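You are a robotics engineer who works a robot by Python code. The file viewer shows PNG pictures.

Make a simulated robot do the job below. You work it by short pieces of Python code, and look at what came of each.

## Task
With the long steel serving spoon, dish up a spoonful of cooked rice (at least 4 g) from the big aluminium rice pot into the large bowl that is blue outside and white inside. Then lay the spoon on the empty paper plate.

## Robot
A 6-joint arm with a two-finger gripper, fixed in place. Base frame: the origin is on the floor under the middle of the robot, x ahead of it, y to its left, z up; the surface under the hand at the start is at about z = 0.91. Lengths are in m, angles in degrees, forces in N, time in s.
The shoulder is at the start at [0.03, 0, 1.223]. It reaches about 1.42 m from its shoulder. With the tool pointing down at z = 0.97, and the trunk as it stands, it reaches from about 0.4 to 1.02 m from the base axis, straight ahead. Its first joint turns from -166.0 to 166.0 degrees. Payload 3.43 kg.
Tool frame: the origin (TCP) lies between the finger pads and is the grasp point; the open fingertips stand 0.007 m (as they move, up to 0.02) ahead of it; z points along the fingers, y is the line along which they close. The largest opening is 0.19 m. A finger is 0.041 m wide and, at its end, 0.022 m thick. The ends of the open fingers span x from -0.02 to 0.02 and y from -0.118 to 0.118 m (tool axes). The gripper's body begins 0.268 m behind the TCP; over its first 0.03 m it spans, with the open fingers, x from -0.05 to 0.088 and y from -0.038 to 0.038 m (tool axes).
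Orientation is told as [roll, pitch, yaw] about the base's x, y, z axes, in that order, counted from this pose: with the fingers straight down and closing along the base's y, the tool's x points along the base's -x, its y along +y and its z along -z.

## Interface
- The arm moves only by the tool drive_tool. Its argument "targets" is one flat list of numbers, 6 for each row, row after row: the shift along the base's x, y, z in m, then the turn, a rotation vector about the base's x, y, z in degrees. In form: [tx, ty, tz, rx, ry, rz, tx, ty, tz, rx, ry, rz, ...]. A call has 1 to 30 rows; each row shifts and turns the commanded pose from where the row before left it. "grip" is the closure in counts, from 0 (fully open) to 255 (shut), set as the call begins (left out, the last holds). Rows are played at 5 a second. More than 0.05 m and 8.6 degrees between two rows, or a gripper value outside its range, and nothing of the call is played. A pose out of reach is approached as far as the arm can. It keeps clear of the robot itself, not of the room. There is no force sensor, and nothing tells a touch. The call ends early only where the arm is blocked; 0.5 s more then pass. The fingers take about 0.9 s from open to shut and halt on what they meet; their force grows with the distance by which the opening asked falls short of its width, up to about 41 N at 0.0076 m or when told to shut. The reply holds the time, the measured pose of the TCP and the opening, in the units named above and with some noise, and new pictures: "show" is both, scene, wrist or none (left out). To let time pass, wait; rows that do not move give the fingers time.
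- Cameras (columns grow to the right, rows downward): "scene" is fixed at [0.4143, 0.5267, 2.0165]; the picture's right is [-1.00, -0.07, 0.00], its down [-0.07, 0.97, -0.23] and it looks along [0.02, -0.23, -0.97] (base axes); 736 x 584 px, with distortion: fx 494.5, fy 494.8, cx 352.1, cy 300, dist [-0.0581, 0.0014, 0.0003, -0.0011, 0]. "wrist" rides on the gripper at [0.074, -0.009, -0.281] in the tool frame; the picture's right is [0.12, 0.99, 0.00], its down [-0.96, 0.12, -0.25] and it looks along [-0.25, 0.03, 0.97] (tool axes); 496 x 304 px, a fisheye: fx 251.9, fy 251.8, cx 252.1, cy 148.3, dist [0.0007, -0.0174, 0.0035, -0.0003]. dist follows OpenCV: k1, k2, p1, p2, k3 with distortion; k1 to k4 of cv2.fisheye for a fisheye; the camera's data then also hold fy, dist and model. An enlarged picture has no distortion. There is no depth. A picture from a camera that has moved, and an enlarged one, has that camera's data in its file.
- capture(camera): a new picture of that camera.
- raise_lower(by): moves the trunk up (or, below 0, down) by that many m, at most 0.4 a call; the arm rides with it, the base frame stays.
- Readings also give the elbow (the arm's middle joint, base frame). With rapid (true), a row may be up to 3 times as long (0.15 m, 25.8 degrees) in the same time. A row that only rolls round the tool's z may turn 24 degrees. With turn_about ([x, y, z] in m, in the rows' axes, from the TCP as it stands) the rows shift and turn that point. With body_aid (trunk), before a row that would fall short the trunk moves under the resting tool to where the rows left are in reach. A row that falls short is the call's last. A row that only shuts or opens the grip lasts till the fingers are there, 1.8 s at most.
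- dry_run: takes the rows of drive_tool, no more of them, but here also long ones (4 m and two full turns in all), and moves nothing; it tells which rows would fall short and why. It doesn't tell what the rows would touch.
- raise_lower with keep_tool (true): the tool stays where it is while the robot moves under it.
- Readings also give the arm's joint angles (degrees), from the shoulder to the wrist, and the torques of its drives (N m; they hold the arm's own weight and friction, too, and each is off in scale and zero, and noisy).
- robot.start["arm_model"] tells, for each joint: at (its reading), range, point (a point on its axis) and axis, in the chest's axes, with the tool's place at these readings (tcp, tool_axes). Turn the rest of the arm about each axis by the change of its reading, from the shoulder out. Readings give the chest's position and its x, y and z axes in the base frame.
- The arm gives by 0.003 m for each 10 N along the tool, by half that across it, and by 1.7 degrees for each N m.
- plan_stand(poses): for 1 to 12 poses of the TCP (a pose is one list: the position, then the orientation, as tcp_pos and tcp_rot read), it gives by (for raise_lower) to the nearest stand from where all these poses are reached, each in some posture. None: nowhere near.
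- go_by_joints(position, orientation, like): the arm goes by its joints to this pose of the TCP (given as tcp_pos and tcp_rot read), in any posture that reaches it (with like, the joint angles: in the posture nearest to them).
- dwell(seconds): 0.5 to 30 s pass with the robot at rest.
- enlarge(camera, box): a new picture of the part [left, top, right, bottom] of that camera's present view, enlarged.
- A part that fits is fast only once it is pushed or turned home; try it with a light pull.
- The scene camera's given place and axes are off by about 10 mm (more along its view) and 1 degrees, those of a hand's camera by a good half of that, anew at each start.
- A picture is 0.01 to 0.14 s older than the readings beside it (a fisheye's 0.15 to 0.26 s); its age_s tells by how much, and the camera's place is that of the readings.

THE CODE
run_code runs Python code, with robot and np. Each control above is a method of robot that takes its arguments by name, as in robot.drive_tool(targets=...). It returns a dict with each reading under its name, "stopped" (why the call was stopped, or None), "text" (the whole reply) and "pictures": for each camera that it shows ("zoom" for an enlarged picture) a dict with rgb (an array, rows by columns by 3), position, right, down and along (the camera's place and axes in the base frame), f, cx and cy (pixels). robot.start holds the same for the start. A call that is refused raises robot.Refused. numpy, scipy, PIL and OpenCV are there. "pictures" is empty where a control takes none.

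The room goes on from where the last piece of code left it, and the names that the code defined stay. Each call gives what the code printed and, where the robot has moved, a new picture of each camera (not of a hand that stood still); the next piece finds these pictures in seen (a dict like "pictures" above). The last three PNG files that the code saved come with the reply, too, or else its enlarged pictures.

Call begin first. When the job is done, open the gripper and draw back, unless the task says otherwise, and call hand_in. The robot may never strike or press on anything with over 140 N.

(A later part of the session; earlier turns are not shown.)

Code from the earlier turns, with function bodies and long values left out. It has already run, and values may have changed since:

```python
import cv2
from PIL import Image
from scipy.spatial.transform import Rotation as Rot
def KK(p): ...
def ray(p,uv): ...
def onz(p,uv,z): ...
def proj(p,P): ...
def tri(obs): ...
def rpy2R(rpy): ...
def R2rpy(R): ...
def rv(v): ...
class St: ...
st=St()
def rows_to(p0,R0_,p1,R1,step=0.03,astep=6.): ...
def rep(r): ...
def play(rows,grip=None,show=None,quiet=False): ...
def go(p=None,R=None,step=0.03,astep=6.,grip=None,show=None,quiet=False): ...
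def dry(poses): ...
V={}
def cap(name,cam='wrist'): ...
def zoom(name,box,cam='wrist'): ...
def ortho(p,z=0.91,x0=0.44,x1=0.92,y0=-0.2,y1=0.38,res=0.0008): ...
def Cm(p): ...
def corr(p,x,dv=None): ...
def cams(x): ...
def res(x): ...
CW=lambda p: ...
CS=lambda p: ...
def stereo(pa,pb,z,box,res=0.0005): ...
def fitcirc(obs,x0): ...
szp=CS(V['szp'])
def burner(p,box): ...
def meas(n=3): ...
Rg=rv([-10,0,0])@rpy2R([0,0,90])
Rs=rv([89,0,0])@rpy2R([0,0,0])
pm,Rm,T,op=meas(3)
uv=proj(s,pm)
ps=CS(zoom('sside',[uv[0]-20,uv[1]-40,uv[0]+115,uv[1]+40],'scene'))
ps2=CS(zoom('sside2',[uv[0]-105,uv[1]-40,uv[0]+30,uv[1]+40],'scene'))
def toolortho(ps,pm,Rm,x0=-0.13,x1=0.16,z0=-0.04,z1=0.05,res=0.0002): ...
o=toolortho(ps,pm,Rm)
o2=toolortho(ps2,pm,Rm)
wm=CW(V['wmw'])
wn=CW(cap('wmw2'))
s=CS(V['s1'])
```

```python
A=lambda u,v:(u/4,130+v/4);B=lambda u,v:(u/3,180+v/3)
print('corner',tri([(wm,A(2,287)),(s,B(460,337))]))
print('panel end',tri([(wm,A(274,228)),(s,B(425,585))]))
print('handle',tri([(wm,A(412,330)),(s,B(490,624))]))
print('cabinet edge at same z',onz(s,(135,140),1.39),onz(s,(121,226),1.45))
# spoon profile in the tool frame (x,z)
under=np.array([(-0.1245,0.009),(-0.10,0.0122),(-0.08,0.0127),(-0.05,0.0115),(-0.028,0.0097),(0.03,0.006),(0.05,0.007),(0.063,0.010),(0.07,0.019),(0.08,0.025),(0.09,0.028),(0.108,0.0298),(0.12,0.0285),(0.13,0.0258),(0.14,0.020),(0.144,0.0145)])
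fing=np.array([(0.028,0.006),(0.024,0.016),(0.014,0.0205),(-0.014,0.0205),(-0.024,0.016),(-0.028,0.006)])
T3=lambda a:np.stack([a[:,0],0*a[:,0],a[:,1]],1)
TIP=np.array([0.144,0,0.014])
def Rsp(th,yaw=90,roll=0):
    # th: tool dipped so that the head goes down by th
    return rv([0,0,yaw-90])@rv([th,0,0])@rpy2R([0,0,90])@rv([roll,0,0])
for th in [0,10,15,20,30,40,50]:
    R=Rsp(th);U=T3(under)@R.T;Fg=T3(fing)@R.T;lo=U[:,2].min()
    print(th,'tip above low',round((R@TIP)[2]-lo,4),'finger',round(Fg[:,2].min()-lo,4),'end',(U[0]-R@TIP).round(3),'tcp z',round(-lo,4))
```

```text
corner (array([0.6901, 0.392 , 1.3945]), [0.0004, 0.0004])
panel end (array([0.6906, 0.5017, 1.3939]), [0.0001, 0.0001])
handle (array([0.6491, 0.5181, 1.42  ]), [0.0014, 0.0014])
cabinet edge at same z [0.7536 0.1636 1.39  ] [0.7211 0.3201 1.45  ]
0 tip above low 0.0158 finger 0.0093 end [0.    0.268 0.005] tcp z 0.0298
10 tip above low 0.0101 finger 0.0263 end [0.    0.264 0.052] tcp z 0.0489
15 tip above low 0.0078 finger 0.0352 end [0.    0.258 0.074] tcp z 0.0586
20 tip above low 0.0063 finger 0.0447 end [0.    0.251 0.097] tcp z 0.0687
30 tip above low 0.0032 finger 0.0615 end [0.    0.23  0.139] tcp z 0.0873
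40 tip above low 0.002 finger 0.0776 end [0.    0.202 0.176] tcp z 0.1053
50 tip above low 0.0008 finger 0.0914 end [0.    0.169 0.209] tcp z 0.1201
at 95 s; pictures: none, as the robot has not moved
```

```python
PC=np.array([0.5674,0.5894]);ZB=0.922;ZR=1.041;OFF=np.array([-0.002,-0.0008,0.002])
YAW=86;LAT=-0.008
def pose(th,s,h,yaw=None,lat=None):
    yaw=YAW if yaw is None else yaw; lat=LAT if lat is None else lat
    R=Rsp(th,yaw);hd=np.array([-np.cos(np.radians(yaw)),-np.sin(np.radians(yaw))]);sd=np.array([-hd[1],hd[0]])
    lo=(T3(under)@R.T)[:,2].min();t=R@TIP
    xy=PC+s*hd+lat*sd-t[:2]
    return np.array([xy[0],xy[1],ZB+h-lo]),R
def dens(a,n=10): return np.vstack([np.linspace(a[i],a[i+1],n) for i in range(len(a)-1)])
def clear(p,R):
    wall=np.linspace([0.122,0.925],[0.137,ZR],40);wall=np.vstack([wall,np.linspace([0.137,ZR],[0.146,ZR],5)])
    out=[]
    fb=np.vstack([T3(fing)+[0,y,0] for y in(-.03,.03)]+[np.array([[x,y,z] for x in(-.02,.02) for y in(-.04,.04) for z in np.arange(-.25,0,.01)])])
    for pts in [T3(dens(under[:8])),T3(dens(under[7:])),fb]:
        P=p+pts@R.T;rz=np.stack([np.linalg.norm(P[:,:2]-PC,axis=1),P[:,2]],1)
        out.append(round(float(np.linalg.norm(rz[:,None]-wall[None],axis=2).min()),3))
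    return out
path=[(47,0.005,0.10),(47,0.005,0.035),(46,0.02,0.004),(41,0.05,0.003),(36,0.08,0.003),(32,0.105,0.004),(25,0.112,0.03),(18,0.114,0.06),(10,0.115,0.095),(2,0.11,0.135)]
for a in path:
    p,R=pose(*a);print(a,p,'clear handle/head/finger',clear(p,R),'wrist',(p-0.415*R[:,2]).round(3))
go([0.46,0.50,1.28],rv([60,0,0])@rpy2R([0,0,0]),astep=6,quiet=True)
p,R=pose(47,0.005,0.16)
dry([([0.50,0.55,1.26],Rsp(47,YAW)),(p,R)]+[pose(*a) for a in path])
```

```text
(47, 0.005, 0.1) [0.5652 0.6727 1.138 ] clear handle/head/finger [0.099, 0.092, 0.083] wrist [0.544 0.37  1.421]
(47, 0.005, 0.035) [0.5652 0.6727 1.073 ] clear handle/head/finger [0.052, 0.082, 0.036] wrist [0.544 0.37  1.356]
(46, 0.02, 0.004) [0.5643 0.6597 1.0406] clear handle/head/finger [0.036, 0.092, 0.032] wrist [0.543 0.362 1.329]
(41, 0.05, 0.003) [0.5629 0.6393 1.0319] clear handle/head/finger [0.038, 0.072, 0.049] wrist [0.544 0.368 1.345]
(36, 0.08, 0.003) [0.5614 0.6182 1.0235] clear handle/head/finger [0.037, 0.042, 0.066] wrist [0.544 0.375 1.359]
(32, 0.105, 0.004) [0.5601 0.5996 1.0171] clear handle/head/finger [0.037, 0.017, 0.076] wrist [0.545 0.38  1.369]
(25, 0.112, 0.03) [0.5603 0.6025 1.0303] clear handle/head/finger [0.033, 0.014, 0.078] wrist [0.548 0.428 1.406]
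(18, 0.114, 0.06) [0.5607 0.6085 1.0467] clear handle/head/finger [0.031, 0.016, 0.076] wrist [0.552 0.481 1.441]
(10, 0.115, 0.095) [0.5611 0.6143 1.0659] clear handle/head/finger [0.032, 0.02, 0.075] wrist [0.556 0.542 1.475]
(2, 0.11, 0.135) [0.5618 0.6233 1.0906] clear handle/head/finger [0.041, 0.04, 0.076] wrist [0.561 0.609 1.505]
every row is in reach
at 96 s; pictures: scene, wrist
```

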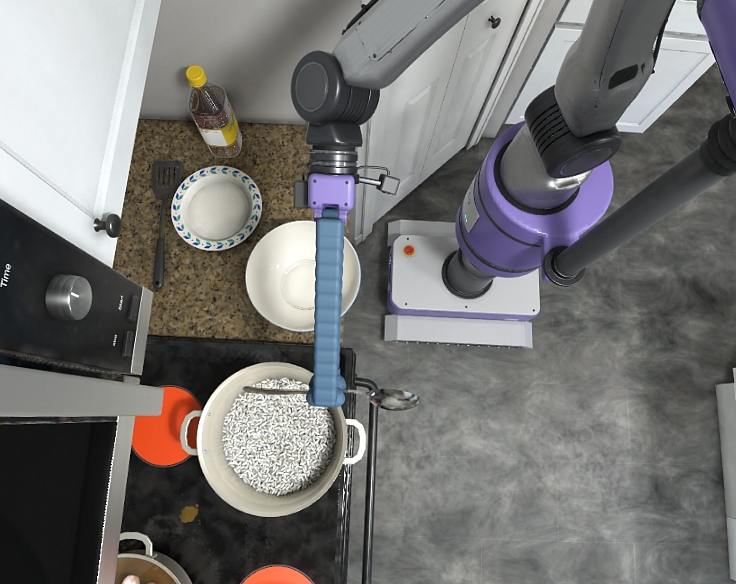

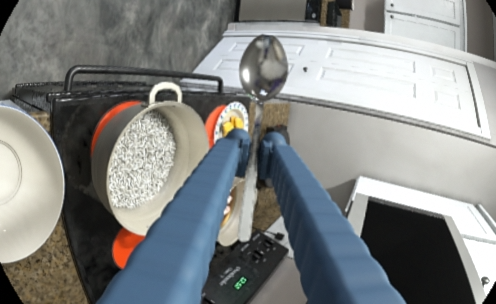

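```python
YAW=90;LAT=-0.015
path=[(45,-0.01,0.10),(45,-0.01,0.035),(44,0.005,0.005),(38,0.04,0.003),(32,0.075,0.003),(28,0.105,0.004),(22,0.111,0.025),(15,0.113,0.055),(7,0.113,0.095),(0,0.10,0.14)]
for a in path:
    p,R=pose(*a);print(a,p,'clear',clear(p,R),'wrist',(p-0.415*R[:,2]).round(3))
def gp(a,step=0.01,astep=2.,quiet=True):
    p,R=pose(*a); return go(p-OFF,R,step=step,astep=astep,quiet=quiet)
go([0.50,0.57,1.27],Rsp(45,90),astep=6,quiet=True)
gp((45,-0.01,0.16),0.025,5)
gp((45,-0.01,0.04),0.02,5,False)
pm,Rm,T,op=meas(2);print(pm,pose(45,-0.01,0.04)[0],R2rpy(Rm),T)
cap('p0');zoom('p0z',[200,20,320,140]);zoom('p0e',[200,180,290,260]);zoom('p0s',[170,340,390,530],'scene')
```

```text
(45, -0.01, 0.1) [0.5524 0.6913 1.1351] clear [0.083, 0.075, 0.073] wrist [0.552 0.398 1.429]
(45, -0.01, 0.035) [0.5524 0.6913 1.0701] clear [0.037, 0.065, 0.022] wrist [0.552 0.398 1.364]
(44, 0.005, 0.005) [0.5524 0.6783 1.0386] clear [0.021, 0.074, 0.012] wrist [0.552 0.39  1.337]
(38, 0.04, 0.003) [0.5524 0.6543 1.027 ] clear [0.021, 0.08, 0.031] wrist [0.552 0.399 1.354]
(32, 0.075, 0.003) [0.5524 0.6291 1.0161] clear [0.018, 0.046, 0.051] wrist [0.552 0.409 1.368]
(28, 0.105, 0.004) [0.5524 0.605  1.0098] clear [0.019, 0.017, 0.069] wrist [0.552 0.41  1.376]
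(22, 0.111, 0.025) [0.5524 0.6067 1.0196] clear [0.015, 0.014, 0.069] wrist [0.552 0.451 1.404]
(15, 0.113, 0.055) [0.5524 0.6119 1.0356] clear [0.013, 0.016, 0.067] wrist [0.552 0.504 1.436]
(7, 0.113, 0.095) [0.5524 0.6176 1.0599] clear [0.02, 0.021, 0.067] wrist [0.552 0.567 1.472]
(0, 0.1, 0.14) [0.5524 0.6334 1.0918] clear [0.038, 0.05, 0.065] wrist [0.552 0.633 1.507]
t 103.2 tcp [0.5533, 0.6925, 1.0769] [-0.2, -45.0, 90.0] open 0.0115 stopped None 
  J [-37.4, 33.2, 0.0, 107.7, 78.9, 35.0, -119.3] T [-0.94, -42.12, 0.6, -10.57, 1.06, 0.75, -0.34] elbow [0.3119, 0.2132, 1.675]
[0.5532 0.692  1.0766] [0.5524 0.6913 1.0751] [ -0.2 -45.   90. ] [  0.79  -42.485   0.12  -11.53    0.81    0.67   -0.255]
at 104 s; pictures: scene, wrist, 188_zoom.png, 189_zoom.png, 190_zoom.png
```

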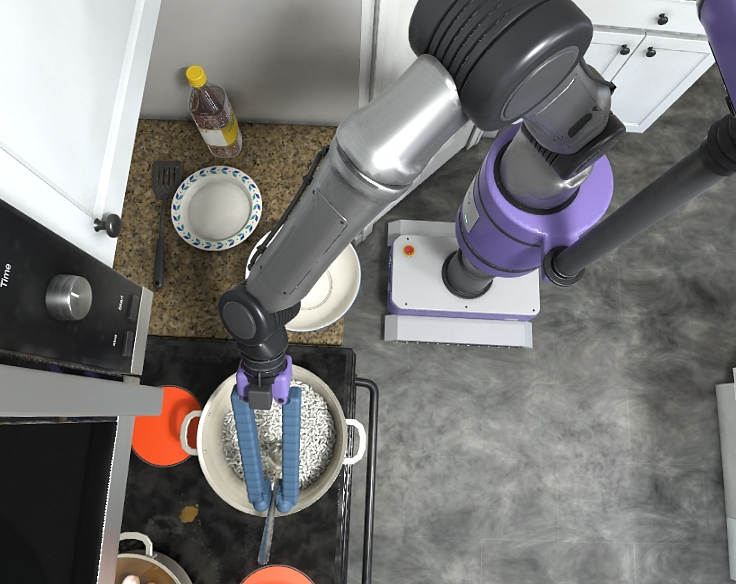

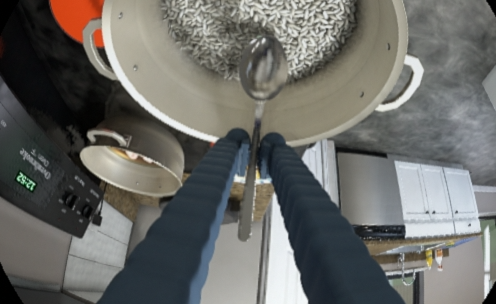

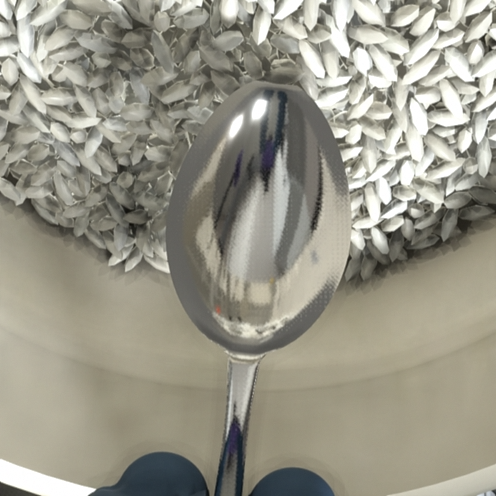

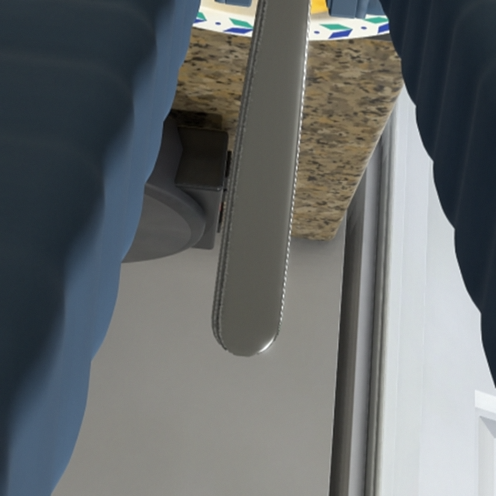

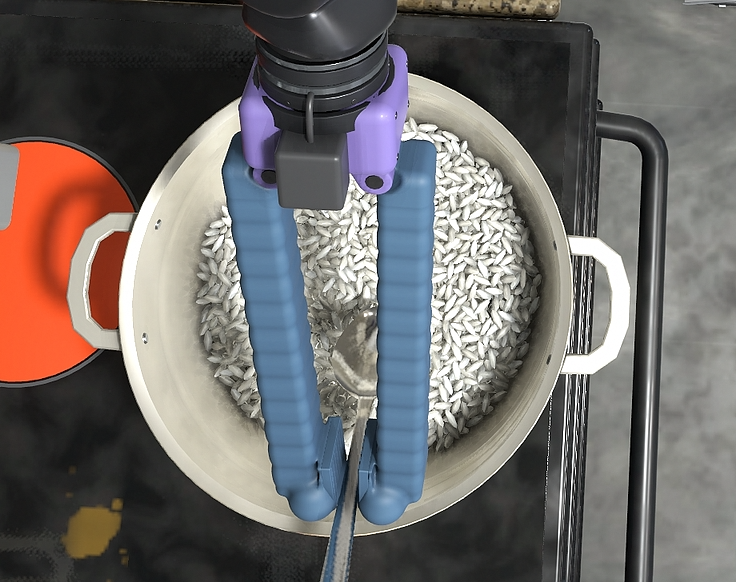

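```python
def chk(a,n=2):
    pm,Rm,T,op=meas(n);p,R=pose(*a)
    print(a,'err',(pm-p).round(4),'rot',Rot.from_matrix(Rm@R.T).as_rotvec(degrees=True).round(2),'T',T[[1,3,4,5,6]].round(2),op)
tiles=[]
def tile():
    a=zoom('t',[200,10,320,130])['rgb'];b=zoom('t',[200,180,290,260])['rgb']
    tiles.append(np.vstack([a,b[250:420]]))
for a in [(45,0.0,0.02),(44,0.01,0.012),(42,0.022,0.007)]:
    gp(a,0.005,1);chk(a);tile()
Image.fromarray(np.hstack(tiles)).save('t.png')
```

```text
(45, 0.0, 0.02) err [-0.0006 -0.0008 -0.    ] rot [ 0.   -0.14  0.06] T [-42.6  -10.47   0.82   0.88  -0.24] 0.0115
(44, 0.01, 0.012) err [-0.0004  0.0008  0.0015] rot [-0.1  -0.07  0.13] T [-41.12  -9.46   0.52   0.62  -0.08] 0.0115
(42, 0.022, 0.007) err [0.     0.0009 0.0007] rot [-0.1 -0.   0.1] T [-41.02  -9.38   0.41   0.34  -0.18] 0.0115
at 112 s; pictures: scene, wrist, t.png
```

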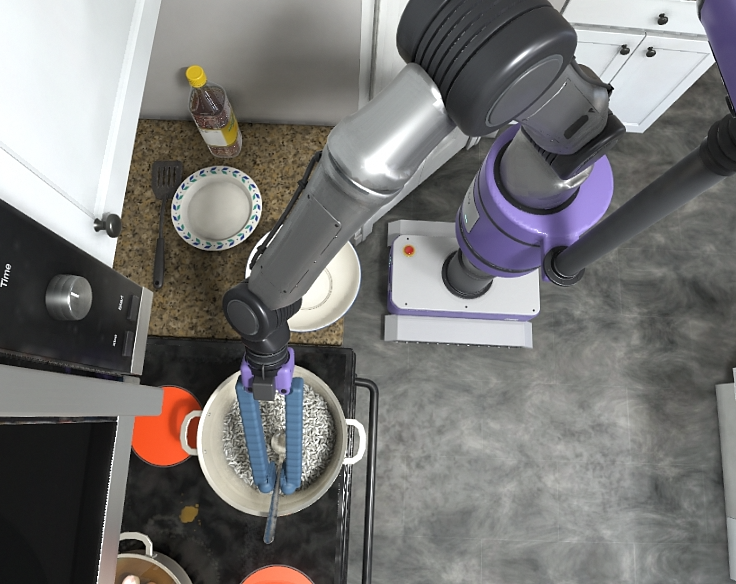

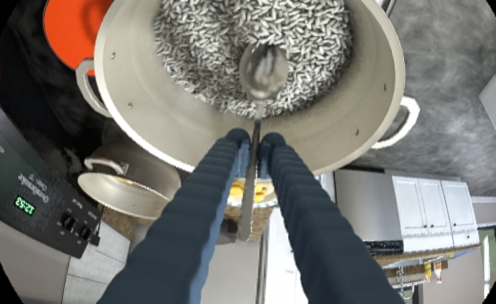

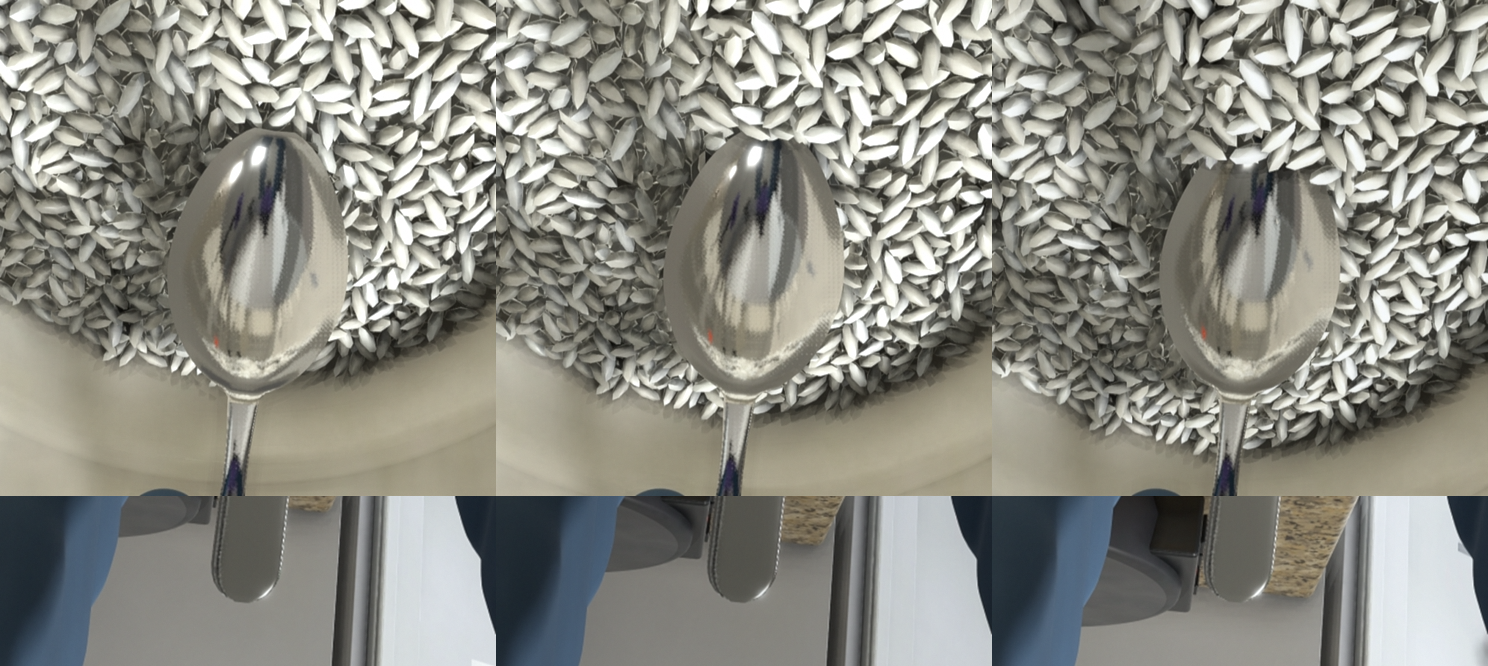

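```python
tiles=[]
for a in [(38,0.04,0.004),(34,0.062,0.002),(31,0.082,0.002)]:
    gp(a,0.005,1);chk(a);tile()
Image.fromarray(np.hstack(tiles)).save('t.png')
```

```text
(38, 0.04, 0.004) err [0.0004 0.0001 0.0009] rot [-0.1   0.08  0.06] T [-42.64 -10.31   0.76   0.42  -0.31] 0.0
(34, 0.062, 0.002) err [-0.0005 -0.0003  0.0015] rot [-0.    0.08  0.16] T [-41.92 -10.48   0.66   0.12  -0.22] 0.0
(31, 0.082, 0.002) err [-0.0006 -0.0002  0.0006] rot [ 0.1  -0.17  0.2 ] T [-41.92 -11.07   0.62   0.11  -0.18] 0.0
at 123 s; pictures: scene, wrist, t.png
```

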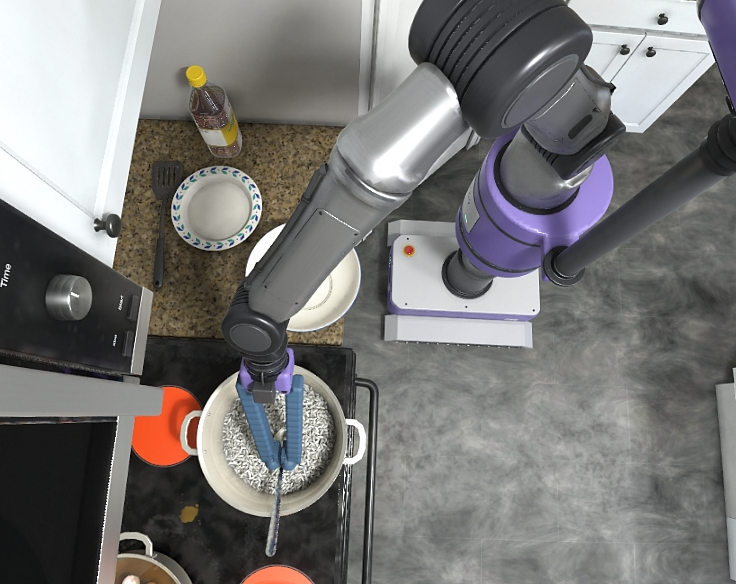

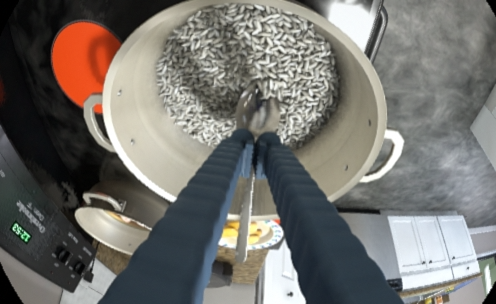

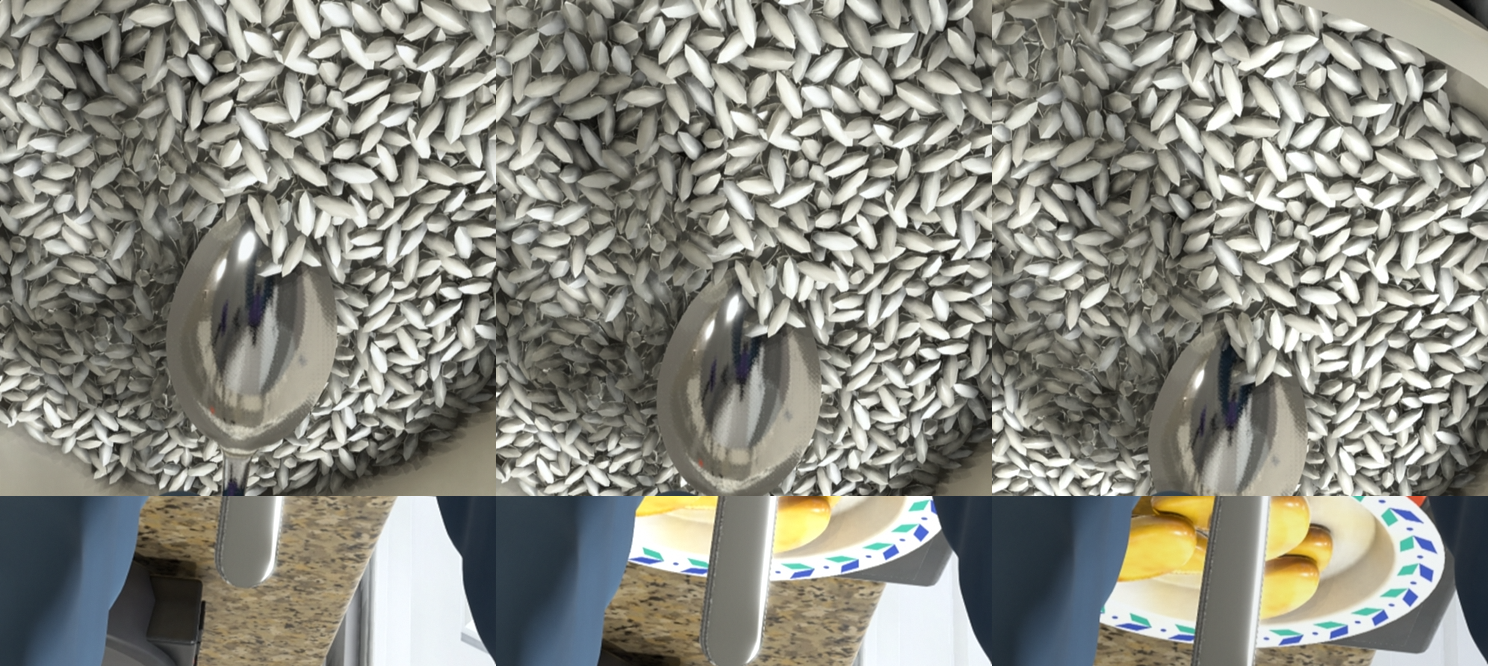

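```python
go(st.p-0.05*st.R[:,2],st.R,step=0.01,quiet=True)
go([0.545,0.66,1.13],Rsp(20),step=0.015,astep=3,quiet=True)
go(grip=170)
meas(1)
q1=CW(cap('q1'));q1z=CW(zoom('q1z',[150,20,370,270]));sq=CS(zoom('sq',[180,380,380,570],'scene'))
```

```text
t 127.2 tcp [0.5434, 0.6584, 1.1325] [0.0, -20.0, 90.2] open 0.0627 stopped None 
  J [-45.3, 30.7, 0.0, 87.8, 18.6, 48.6, -55.7] T [1.06, -41.72, 0.4, -12.66, 0.41, -0.42, -0.17] elbow [0.2613, 0.2342, 1.6891]
at 128 s; pictures: scene, wrist, 229_zoom.png, 230_zoom.png
```

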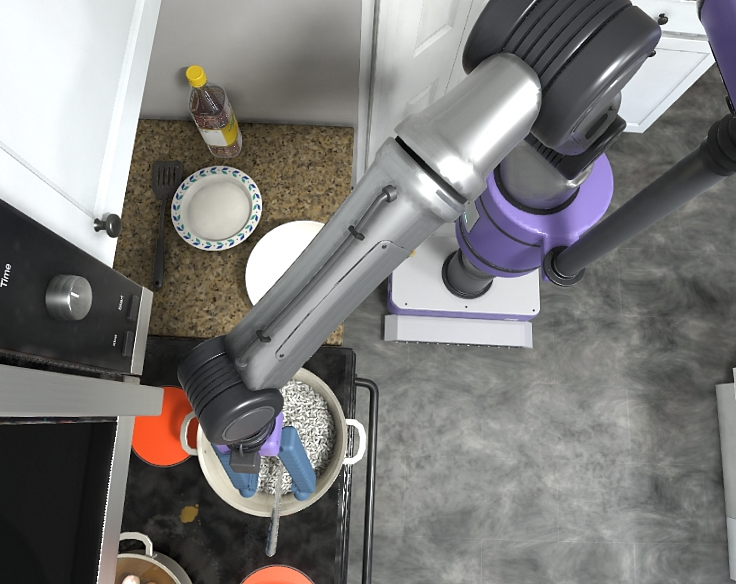

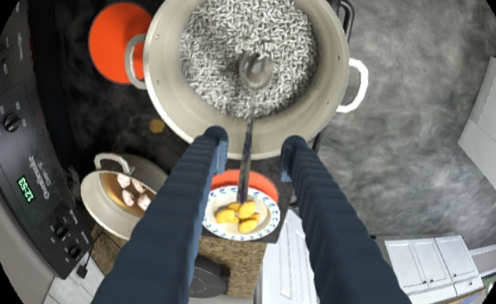

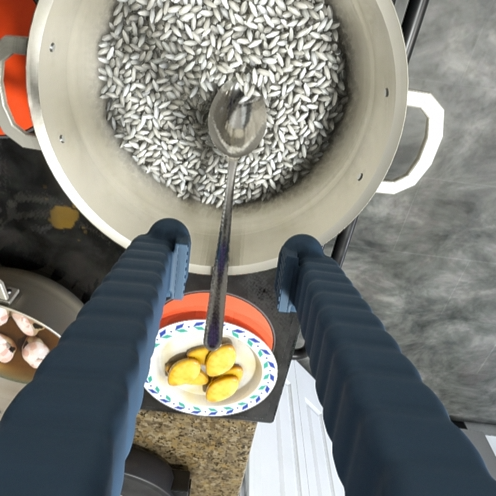

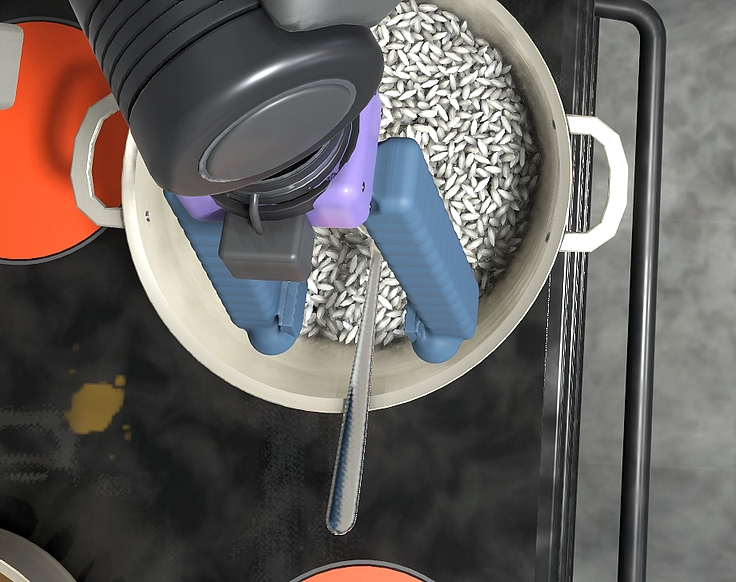

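```python
dry([([0.47,0.70,1.17],Rsp(15)),([0.47,0.80,1.17],Rsp(0))])
go([0.50,0.66,1.17],Rsp(20),step=0.02,quiet=True)
go([0.46,0.80,1.17],Rsp(0),step=0.025,astep=4)
meas(1)
q2=CW(cap('q2'));uv=proj(q2,[[0.552,0.58,0.93],[0.552,0.79,1.09]]);print(uv)
q2z=CW(zoom('q2z',[100,10,290,200]))
go([0.53,0.55,1.17],Rsp(40),step=0.025,astep=5,grip=110)
meas(1)
q3z=CW(zoom('q3z',[130,60,370,300]))
sq=CS(zoom('sq',[180,380,380,570],'scene'))
```

```text
every row is in reach
t 131.6 tcp [0.4585, 0.8009, 1.1734] [-0.1, -0.1, 90.0] open 0.0627 stopped None 
  J [-61.8, 52.2, 0.0, 36.6, 0.0, 91.1, -28.1] T [-0.18, -55.58, 0.63, -13.92, 0.15, -0.09, -0.3] elbow [0.2578, 0.4243, 1.5365]
[[220.8728  16.0846]
 [191.952  125.4993]]
t 134.9 tcp [0.5294, 0.5476, 1.1723] [0.0, -40.0, 89.9] open 0.1084 stopped None 
  J [-29.5, 18.5, 0.0, 113.9, 57.8, 41.3, -103.5] T [0.4, -31.02, -0.33, -12.59, 0.99, 0.12, -0.39] elbow [0.223, 0.1096, 1.7507]
at 135 s; pictures: scene, wrist, 237_zoom.png, 240_zoom.png, 241_zoom.png
```

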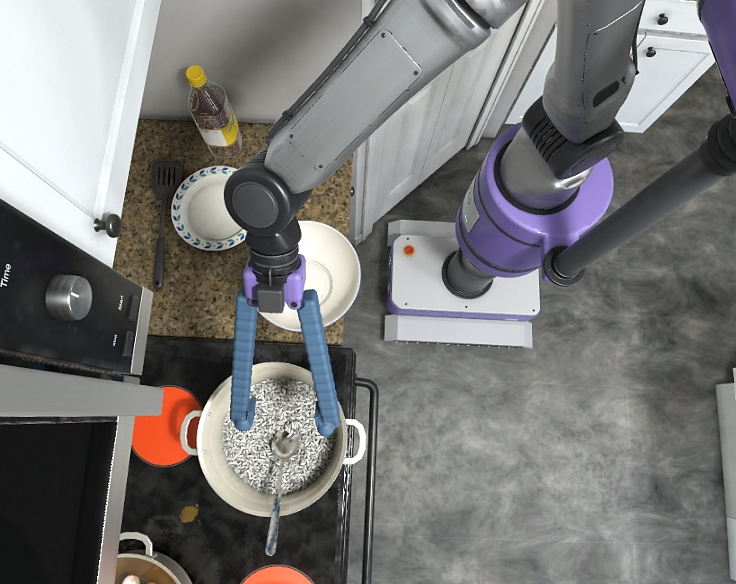

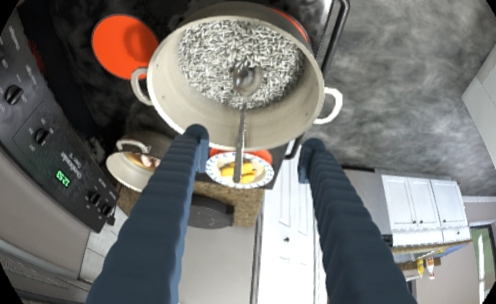

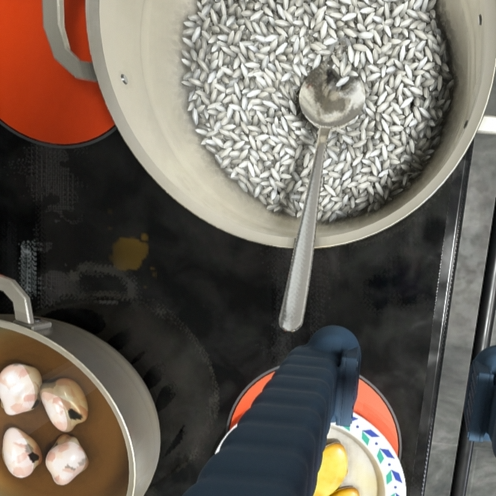

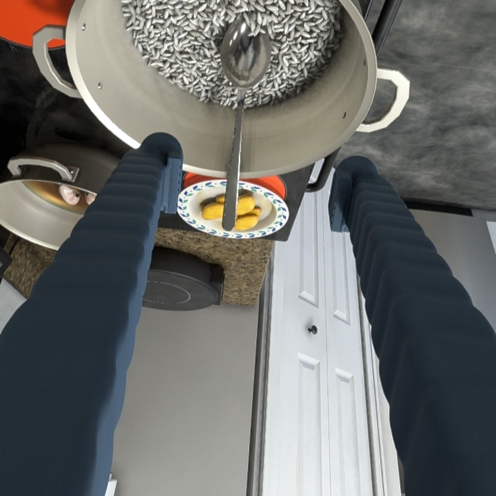

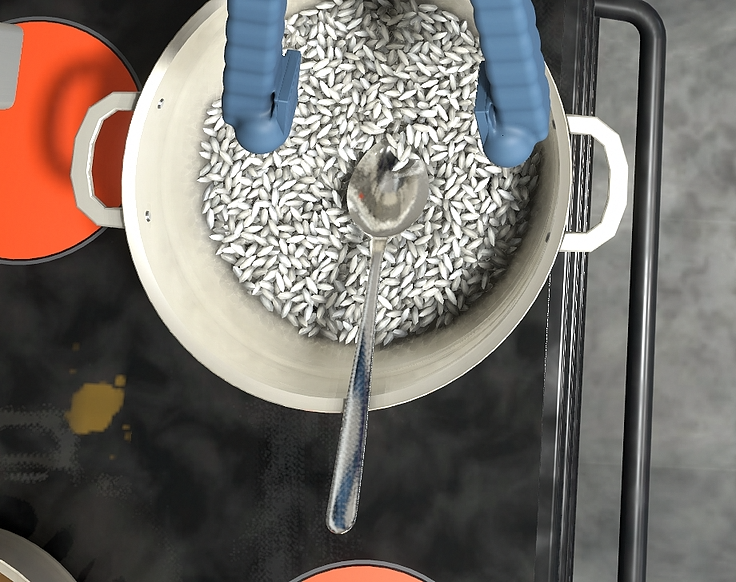

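```python
NK,e=tri([(q1z,(234,158)),(q2z,(324,129)),(q3z,(242,89)),(sq,(379,238))]);print('neck',NK,e)
EN,e=tri([(q1z,(212,349)),(q2z,(290,332)),(q3z,(228,230)),(sq,(340,534))]);print('end',EN,e)
print(np.linalg.norm(EN-NK))
d=(NK-EN)/np.linalg.norm(NK-EN);th=np.degrees(np.arcsin(-d[2]));yaw=np.degrees(np.arctan2(-d[1],-d[0]));print(th,yaw)
Rs_=Rsp(th,yaw);ps_=NK-Rs_@[0.063,0,0.008]
U=ps_+T3(under)@Rs_.T;print(U)
print('rim gap',clear(ps_-[0,0,0.002],Rs_))
print(fitcirc([(q2z,[(88,30),(305,248),(473,140),(165,187)]),(q1z,[(27,70),(409,100),(250,273)]),(q3z,[(66,45),(377,75),(235,179)]),(szp,[(119,300),(355,66),(573,295),(335,537)])],[.56,.58,1.05,.14]))
```

```text
neck [0.5509 0.6369 0.9832] [0.0006, 0.002, 0.0005, 0.0025]
end [0.5486 0.7947 1.0844] [0.0011, 0.0013, 0.0009, 0.0019]
0.1874984440990447
32.68569570879797 90.8423600193006
[[0.5486 0.7953 1.0836]
 [0.5489 0.7764 1.0677]
 [0.5491 0.7598 1.0564]
 [0.5495 0.7339 1.0412]
 [0.5498 0.7144 1.0309]
 [0.5505 0.6636 1.0027]
 [0.5508 0.6473 0.991 ]
 [0.5509 0.638  0.9815]
 [0.5509 0.637  0.9701]
 [0.551  0.6318 0.9597]
 [0.5511 0.625  0.9517]
 [0.5513 0.6108 0.9405]
 [0.5515 0.6    0.9351]
 [0.5516 0.5902 0.932 ]
 [0.5518 0.5786 0.9315]
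 [0.5519 0.5723 0.9339]]
rim gap [0.001, 0.077, 0.002]
(array([0.5677, 0.5897, 1.0427, 0.1464]), np.float64(0.0014462618504151314))
at 135 s; pictures: none, as the robot has not moved
```

```python
H=ps_+Rs_@[0.008,0,0.0065];Rg2=Rsp(12,90.8);pg2=H+0.007*Rg2[:,2]
def capclear(p,R,op):
    wall=np.vstack([np.linspace([0.122,0.925],[0.137,1.043],60),np.linspace([0.137,1.043],[0.146,1.043],5)])
    C=np.array([[x,y,0.006] for x in(-.014,.014) for y in(-op/2-.0145,op/2+.0145)])
    Sh=np.array([[x,y,z] for x in(-.018,.018) for y in(-op/2-.04,op/2+.04) for z in np.arange(-.1,0.011,.005)])
    out=[]
    for pts,r in [(C,.0145),(Sh,0)]:
        P=p+pts@R.T;rz=np.stack([np.linalg.norm(P[:,:2]-PC,axis=1),P[:,2]],1)
        out.append(round(float(np.linalg.norm(rz[:,None]-wall[None],axis=2).min()-r),4))
    return out
print(H,pg2,[capclear(pg2-k*Rg2[:,2],Rg2,0.028) for k in (0,0.02,0.04)],'wrist',pg2-0.415*Rg2[:,2])
go([0.535,0.66,1.13],Rsp(12,90.8),step=0.025,astep=5,grip=217,quiet=True)
go(pg2-0.05*Rg2[:,2]-OFF,Rg2,step=0.015)
pm,Rm,T,op=meas(2);print(pm,pg2-0.05*Rg2[:,2],op)
p=CW(zoom('ra',[170,40,340,240]));im=p['rgb'].copy()
for P,c in [(H,(255,0,0)),(NK,(255,0,0)),(EN,(255,0,0)),(pm+0.043*Rm[:,2],(0,255,0))]:
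    u=proj(p,P);cv2.circle(im,(int(u[0]),int(u[1])),2,c,-1)
Image.fromarray(im).save('ra.png')
```

```text
[0.5503 0.6824 1.0141] [0.5502 0.6839 1.0073] [[-0.0008, 0.0007], [0.0055, 0.0037], [0.0118, 0.0096]] wrist [0.5515 0.5976 1.4132]
t 139.7 tcp [0.5518, 0.6744, 1.0548] [0.0, -12.0, 90.7] open 0.0279 stopped None 
  J [-48.4, 38.5, 0.0, 81.6, 10.4, 51.3, -48.3] T [0.38, -47.54, 1.28, -13.44, 0.24, -0.27, -0.12] elbow [0.29, 0.2922, 1.6411]
[0.5519 0.6744 1.0549] [0.5504 0.6735 1.0562] 0.0279
at 141 s; pictures: scene, wrist, ra.png
```

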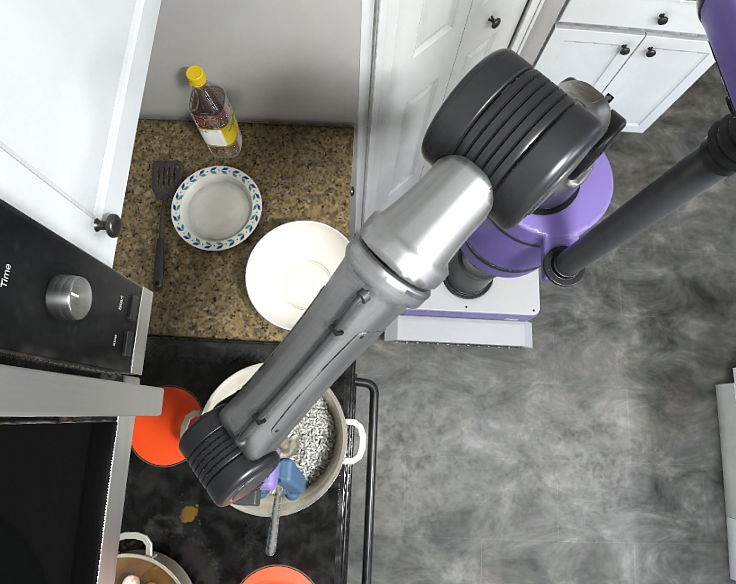

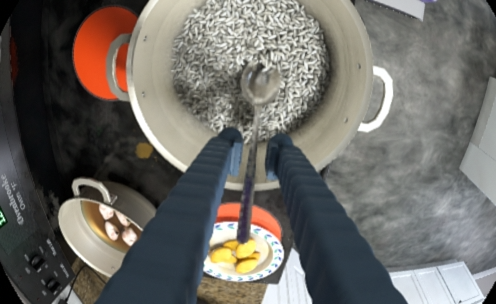

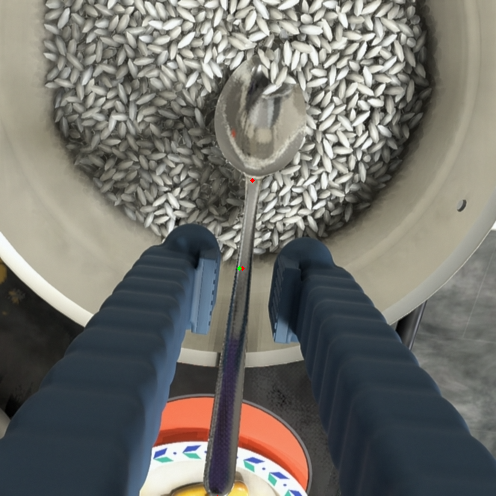

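```python
H=ps_+Rs_@[0.014,0,0.006];pg2=H+0.007*Rg2[:,2]+[0.0008,0,0]
print(pg2,[capclear(pg2-k*Rg2[:,2],Rg2,0.022) for k in (0,0.02,0.04)])
OFF=np.array([-0.001,0,0.001])
go(pg2-0.045*Rg2[:,2]-OFF,Rg2,step=0.01,grip=225,quiet=True)
go(pg2-OFF,Rg2,step=0.007,quiet=True)
pm,Rm,T,op=meas(2);print(pm,pg2,op,T)
p=CW(zoom('rb',[170,40,340,260]));im=p['rgb'].copy()
for P,c in [(H,(255,0,0)),(NK,(255,0,0)),(EN,(255,0,0))]:
    u=proj(p,P);cv2.circle(im,(int(u[0]),int(u[1])),2,c,-1)
Image.fromarray(im).save('ra.png')
```

```text
[0.5511 0.6785 1.0045] [[0.0052, 0.0039], [0.0115, 0.0098], [0.0177, 0.0157]]
[0.5503 0.6769 1.0048] [0.5511 0.6785 1.0045] 0.0218 [  0.695 -48.79   -0.18  -12.455   0.27   -0.35   -0.29 ]
at 145 s; pictures: scene, wrist, ra.png
```

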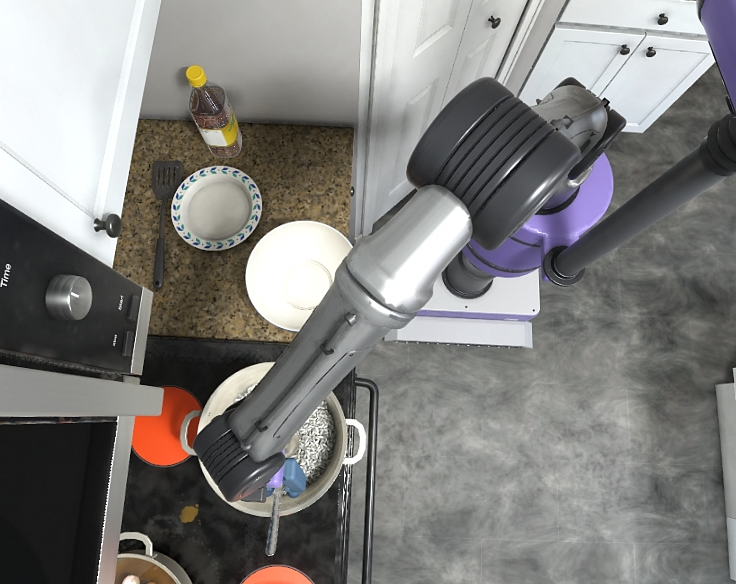

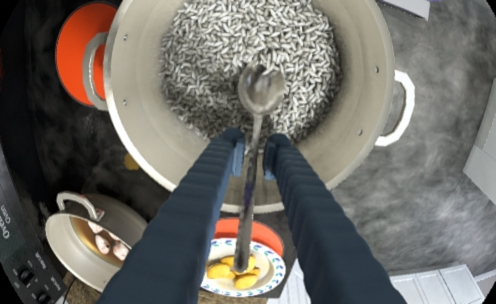

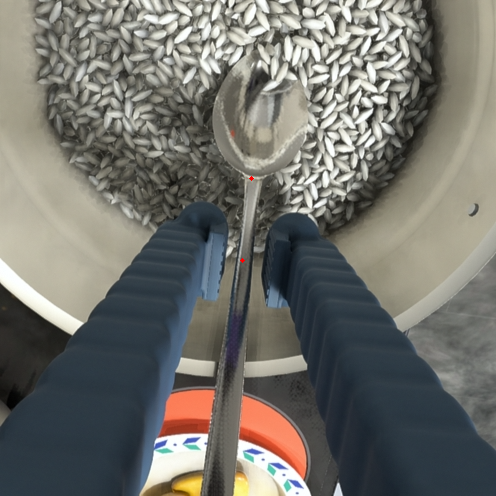

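```python
go(grip=255)
pm,Rm,T,op=meas(3);print(pm,R2rpy(Rm),op)
# spoon frame in the tool frame
Rts=Rm.T@Rs_;pts_=Rm.T@(ps_-pm);print(pts_,Rot.from_matrix(Rts).as_rotvec(degrees=True))
def sp2w(P,p,R): return p+(pts_+np.atleast_2d(P)@Rts.T)@R.T
def overlay(name,box=[180,40,330,300]):
    p=CW(zoom(name,box));pm,Rm,T,op=meas(1);im=p['rgb'].copy()
    for P in [(0.063,0,0.008),(-0.1245,0,0.008),(0.144,0,0.014),(0.10,0.0285,0.013),(0.10,-0.0285,0.013)]:
        u=proj(p,sp2w(P,pm,Rm));cv2.circle(im,(int(u[0]),int(u[1])),2,(255,0,0),-1)
    return im
a=overlay('o1')
go(st.p+[0,-0.004,0.03],st.R,step=0.006)
b=overlay('o2')
Image.fromarray(np.hstack([a,b])).save('ra.png')
```

```text
t 145.1 tcp [0.5501, 0.6769, 1.0048] [0.1, -12.0, 90.7] open 0.0064 stopped None 
  J [-48.6, 41.2, 0.0, 83.7, 11.1, 46.8, -49.2] T [-0.04, -48.53, -0.27, -13.23, 0.15, -0.31, -0.21] elbow [0.3003, 0.305, 1.6195]
[0.55   0.6769 1.0048] [  0.1 -12.   90.7] 0.0064
[-0.0125 -0.0003 -0.0169] [  0.0445 -20.6856  -0.1504]
t 149.6 tcp [0.5491, 0.6735, 1.0352] [0.1, -12.1, 90.7] open 0.0064 stopped None 
  J [-48.4, 39.4, 0.0, 82.8, 10.8, 49.4, -48.8] T [-0.49, -49.86, -0.68, -13.79, 0.29, -0.4, -0.05] elbow [0.2928, 0.2973, 1.6356]
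at 150 s; pictures: scene, wrist, ra.png
```

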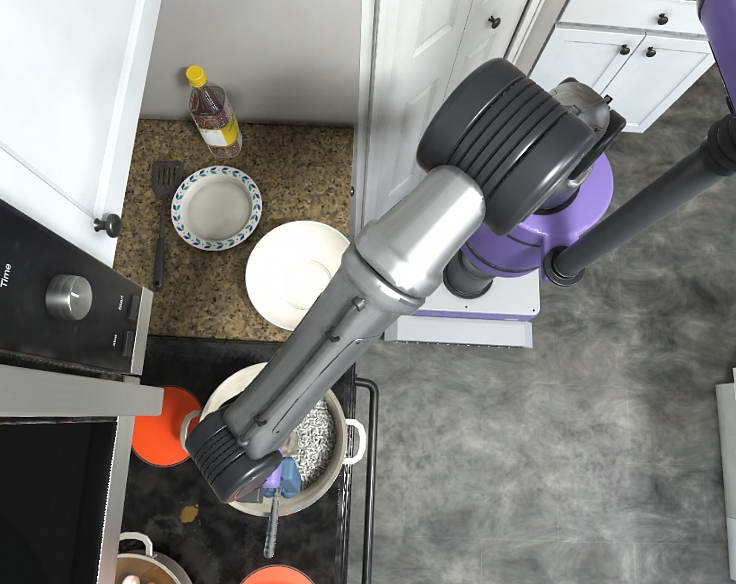

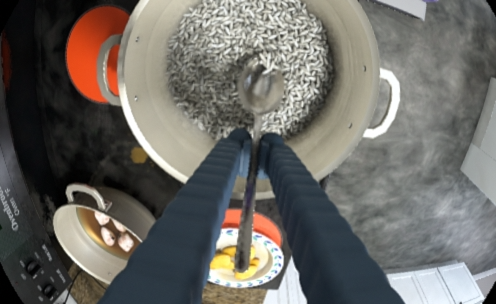

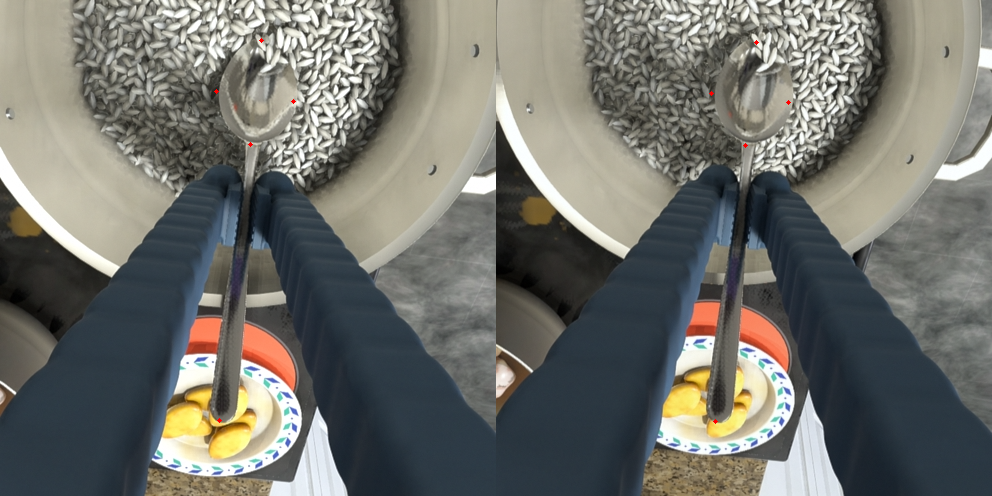

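```python
ZB=0.929
def spose(th,s,h,yaw=None,lat=None):
    return pose(th,s,h,yaw,lat)
def s2t(ps,Rs):
    R=Rs@Rts.T; return ps-R@pts_,R
def gp(a,step=0.01,astep=2.,quiet=True):
    p,R=s2t(*spose(*a)); return go(p-OFF,R,step=step,astep=astep,quiet=quiet)
def endpx():
    p=zoom('e',[215,240,275,300]);return p['rgb']
def chk(a,n=2):
    pm,Rm,T,op=meas(n);p,R=s2t(*spose(*a))
    print(a,'err',(pm-p).round(4),'rot',Rot.from_matrix(Rm@R.T).as_rotvec(degrees=True).round(2),'T',T[[1,3,4,5,6]].round(2),op)
    return pm-p,Rot.from_matrix(Rm@R.T).as_rotvec(degrees=True),op
def tile():
    a=zoom('t',[205,20,315,130])['rgb'];b=endpx()
    tiles.append(np.vstack([a,b[170:340]]))
LAT=-0.015;YAW=90
for a in [(45,0.005,0.02),(45,0.012,0.0),(40,0.04,0),(32,0.075,0),(28,0.11,0),(22,0.111,0.025),(15,0.113,0.055),(7,0.113,0.095),(0,0.1,0.14)]:
    ps,Rs=spose(*a);p,R=s2t(ps,Rs);print(a,clear(ps,Rs)[:2],capclear(p,R,0.007),'finger low',round((p+T3(fing)@R.T)[:,2].min(),3),'wrist',(p-.415*R[:,2]).round(3))
tiles=[]
gp((45,0.005,0.025),0.01,2)
for a in [(45,0.008,0.008),(45,0.012,0.003),(45,0.015,0.0)]:
    gp(a,0.004,1);e,ro,op=chk(a,3);tile()
Image.fromarray(np.hstack(tiles)).save('t.png')
```

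```text
(45, 0.005, 0.02) [0.04, 0.078] [0.0188, 0.0178] finger low 1.017 wrist [0.553 0.501 1.42 ]
(45, 0.012, 0.0) [0.03, 0.082] [0.0229, 0.0213] finger low 0.997 wrist [0.553 0.494 1.4  ]
(40, 0.04, 0) [0.031, 0.08] [0.0405, 0.0369] finger low 0.99 wrist [0.553 0.507 1.406]
(32, 0.075, 0) [0.021, 0.046] [0.0596, 0.053] finger low 0.978 wrist [0.553 0.539 1.408]
(28, 0.11, 0) [0.025, 0.012] [0.0785, 0.0674] finger low 0.972 wrist [0.553 0.537 1.406]
(22, 0.111, 0.025) [0.021, 0.014] [0.0783, 0.0677] finger low 0.989 wrist [0.553 0.585 1.424]
(15, 0.113, 0.055) [0.02, 0.017] [0.079, 0.0689] finger low 1.005 wrist [0.553 0.639 1.44 ]
(7, 0.113, 0.095) [0.027, 0.022] [0.0807, 0.0711] finger low 1.03 wrist [0.553 0.7   1.457]
(0, 0.1, 0.14) [0.045, 0.055] [0.0788, 0.072] finger low 1.063 wrist [0.553 0.762 1.476]
(45, 0.008, 0.008) err [-0.0017 -0.0003 -0.0002] rot [-0.01  0.33 -0.2 ] T [-45.79 -12.23   0.48  -0.36  -0.17] 0.0064
(45, 0.012, 0.003) err [-0.0019 -0.0019  0.0014] rot [-0.01  0.33 -0.2 ] T [-44.84 -11.93   0.5   -0.29  -0.26] 0.0064
(45, 0.015, 0.0) err [-0.0015 -0.0007  0.0001] rot [-0.11  0.24 -0.34] T [-44.38 -11.17   0.47  -0.18  -0.23] 0.0064
at 161 s; pictures: scene, wrist, t.png
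```

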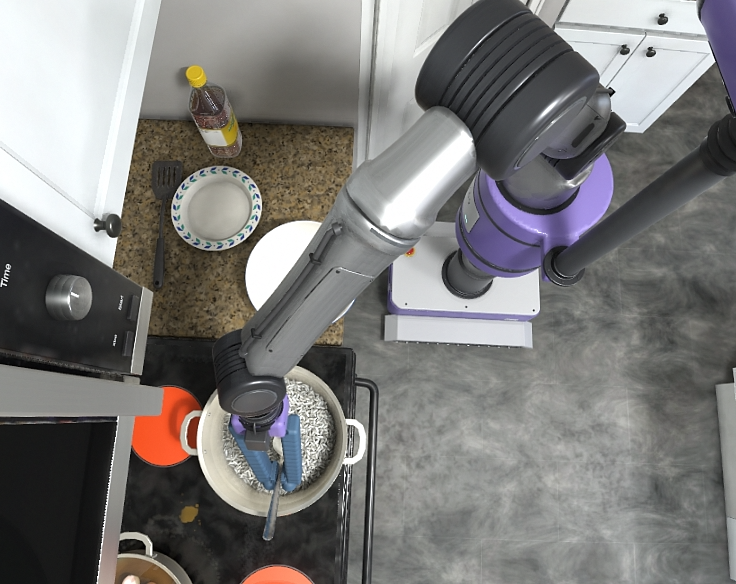

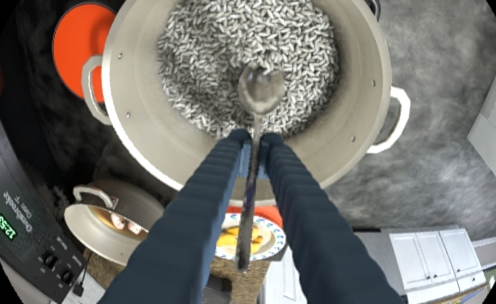

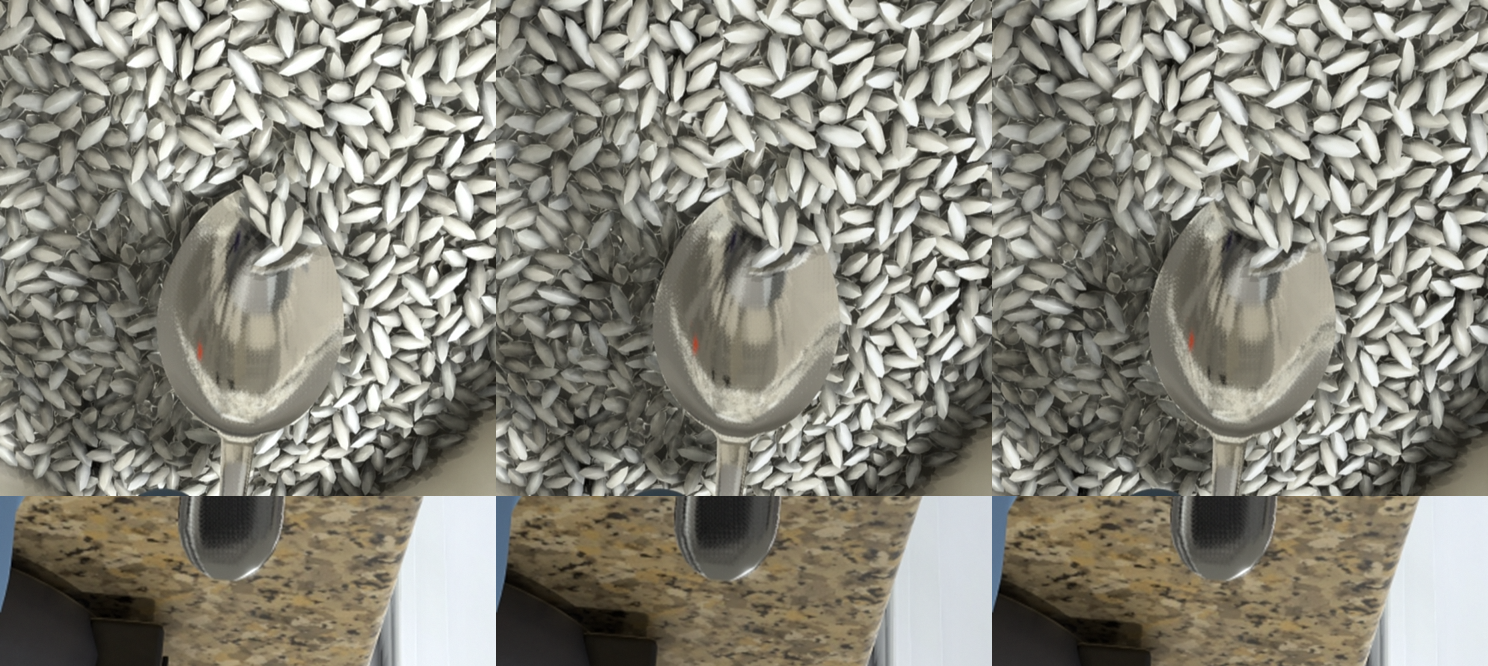

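```python
tiles=[]
for a in [(40,0.035,0.001),(35,0.055,0.001),(31,0.075,0.001)]:
    gp(a,0.004,1);e,ro,op=chk(a,2);tile()
    if abs(ro[0])>0.9 or op<0.004: break
Image.fromarray(np.hstack(tiles)).save('t.png')
```

```text
(40, 0.035, 0.001) err [-0.0007 -0.0011  0.0012] rot [-0.01 -0.02 -0.16] T [-45.38 -11.66   0.31  -0.11  -0.15] 0.0064
(35, 0.055, 0.001) err [-0.0002 -0.0005  0.0002] rot [-0.11 -0.01  0.04] T [-45.96 -12.32  -0.03  -0.15  -0.31] 0.0064
(31, 0.075, 0.001) err [-0.0001 -0.0021  0.0012] rot [ 0.09 -0.09  0.02] T [-45.61 -10.96   0.1    0.05  -0.26] 0.0064
at 174 s; pictures: scene, wrist, t.png
```

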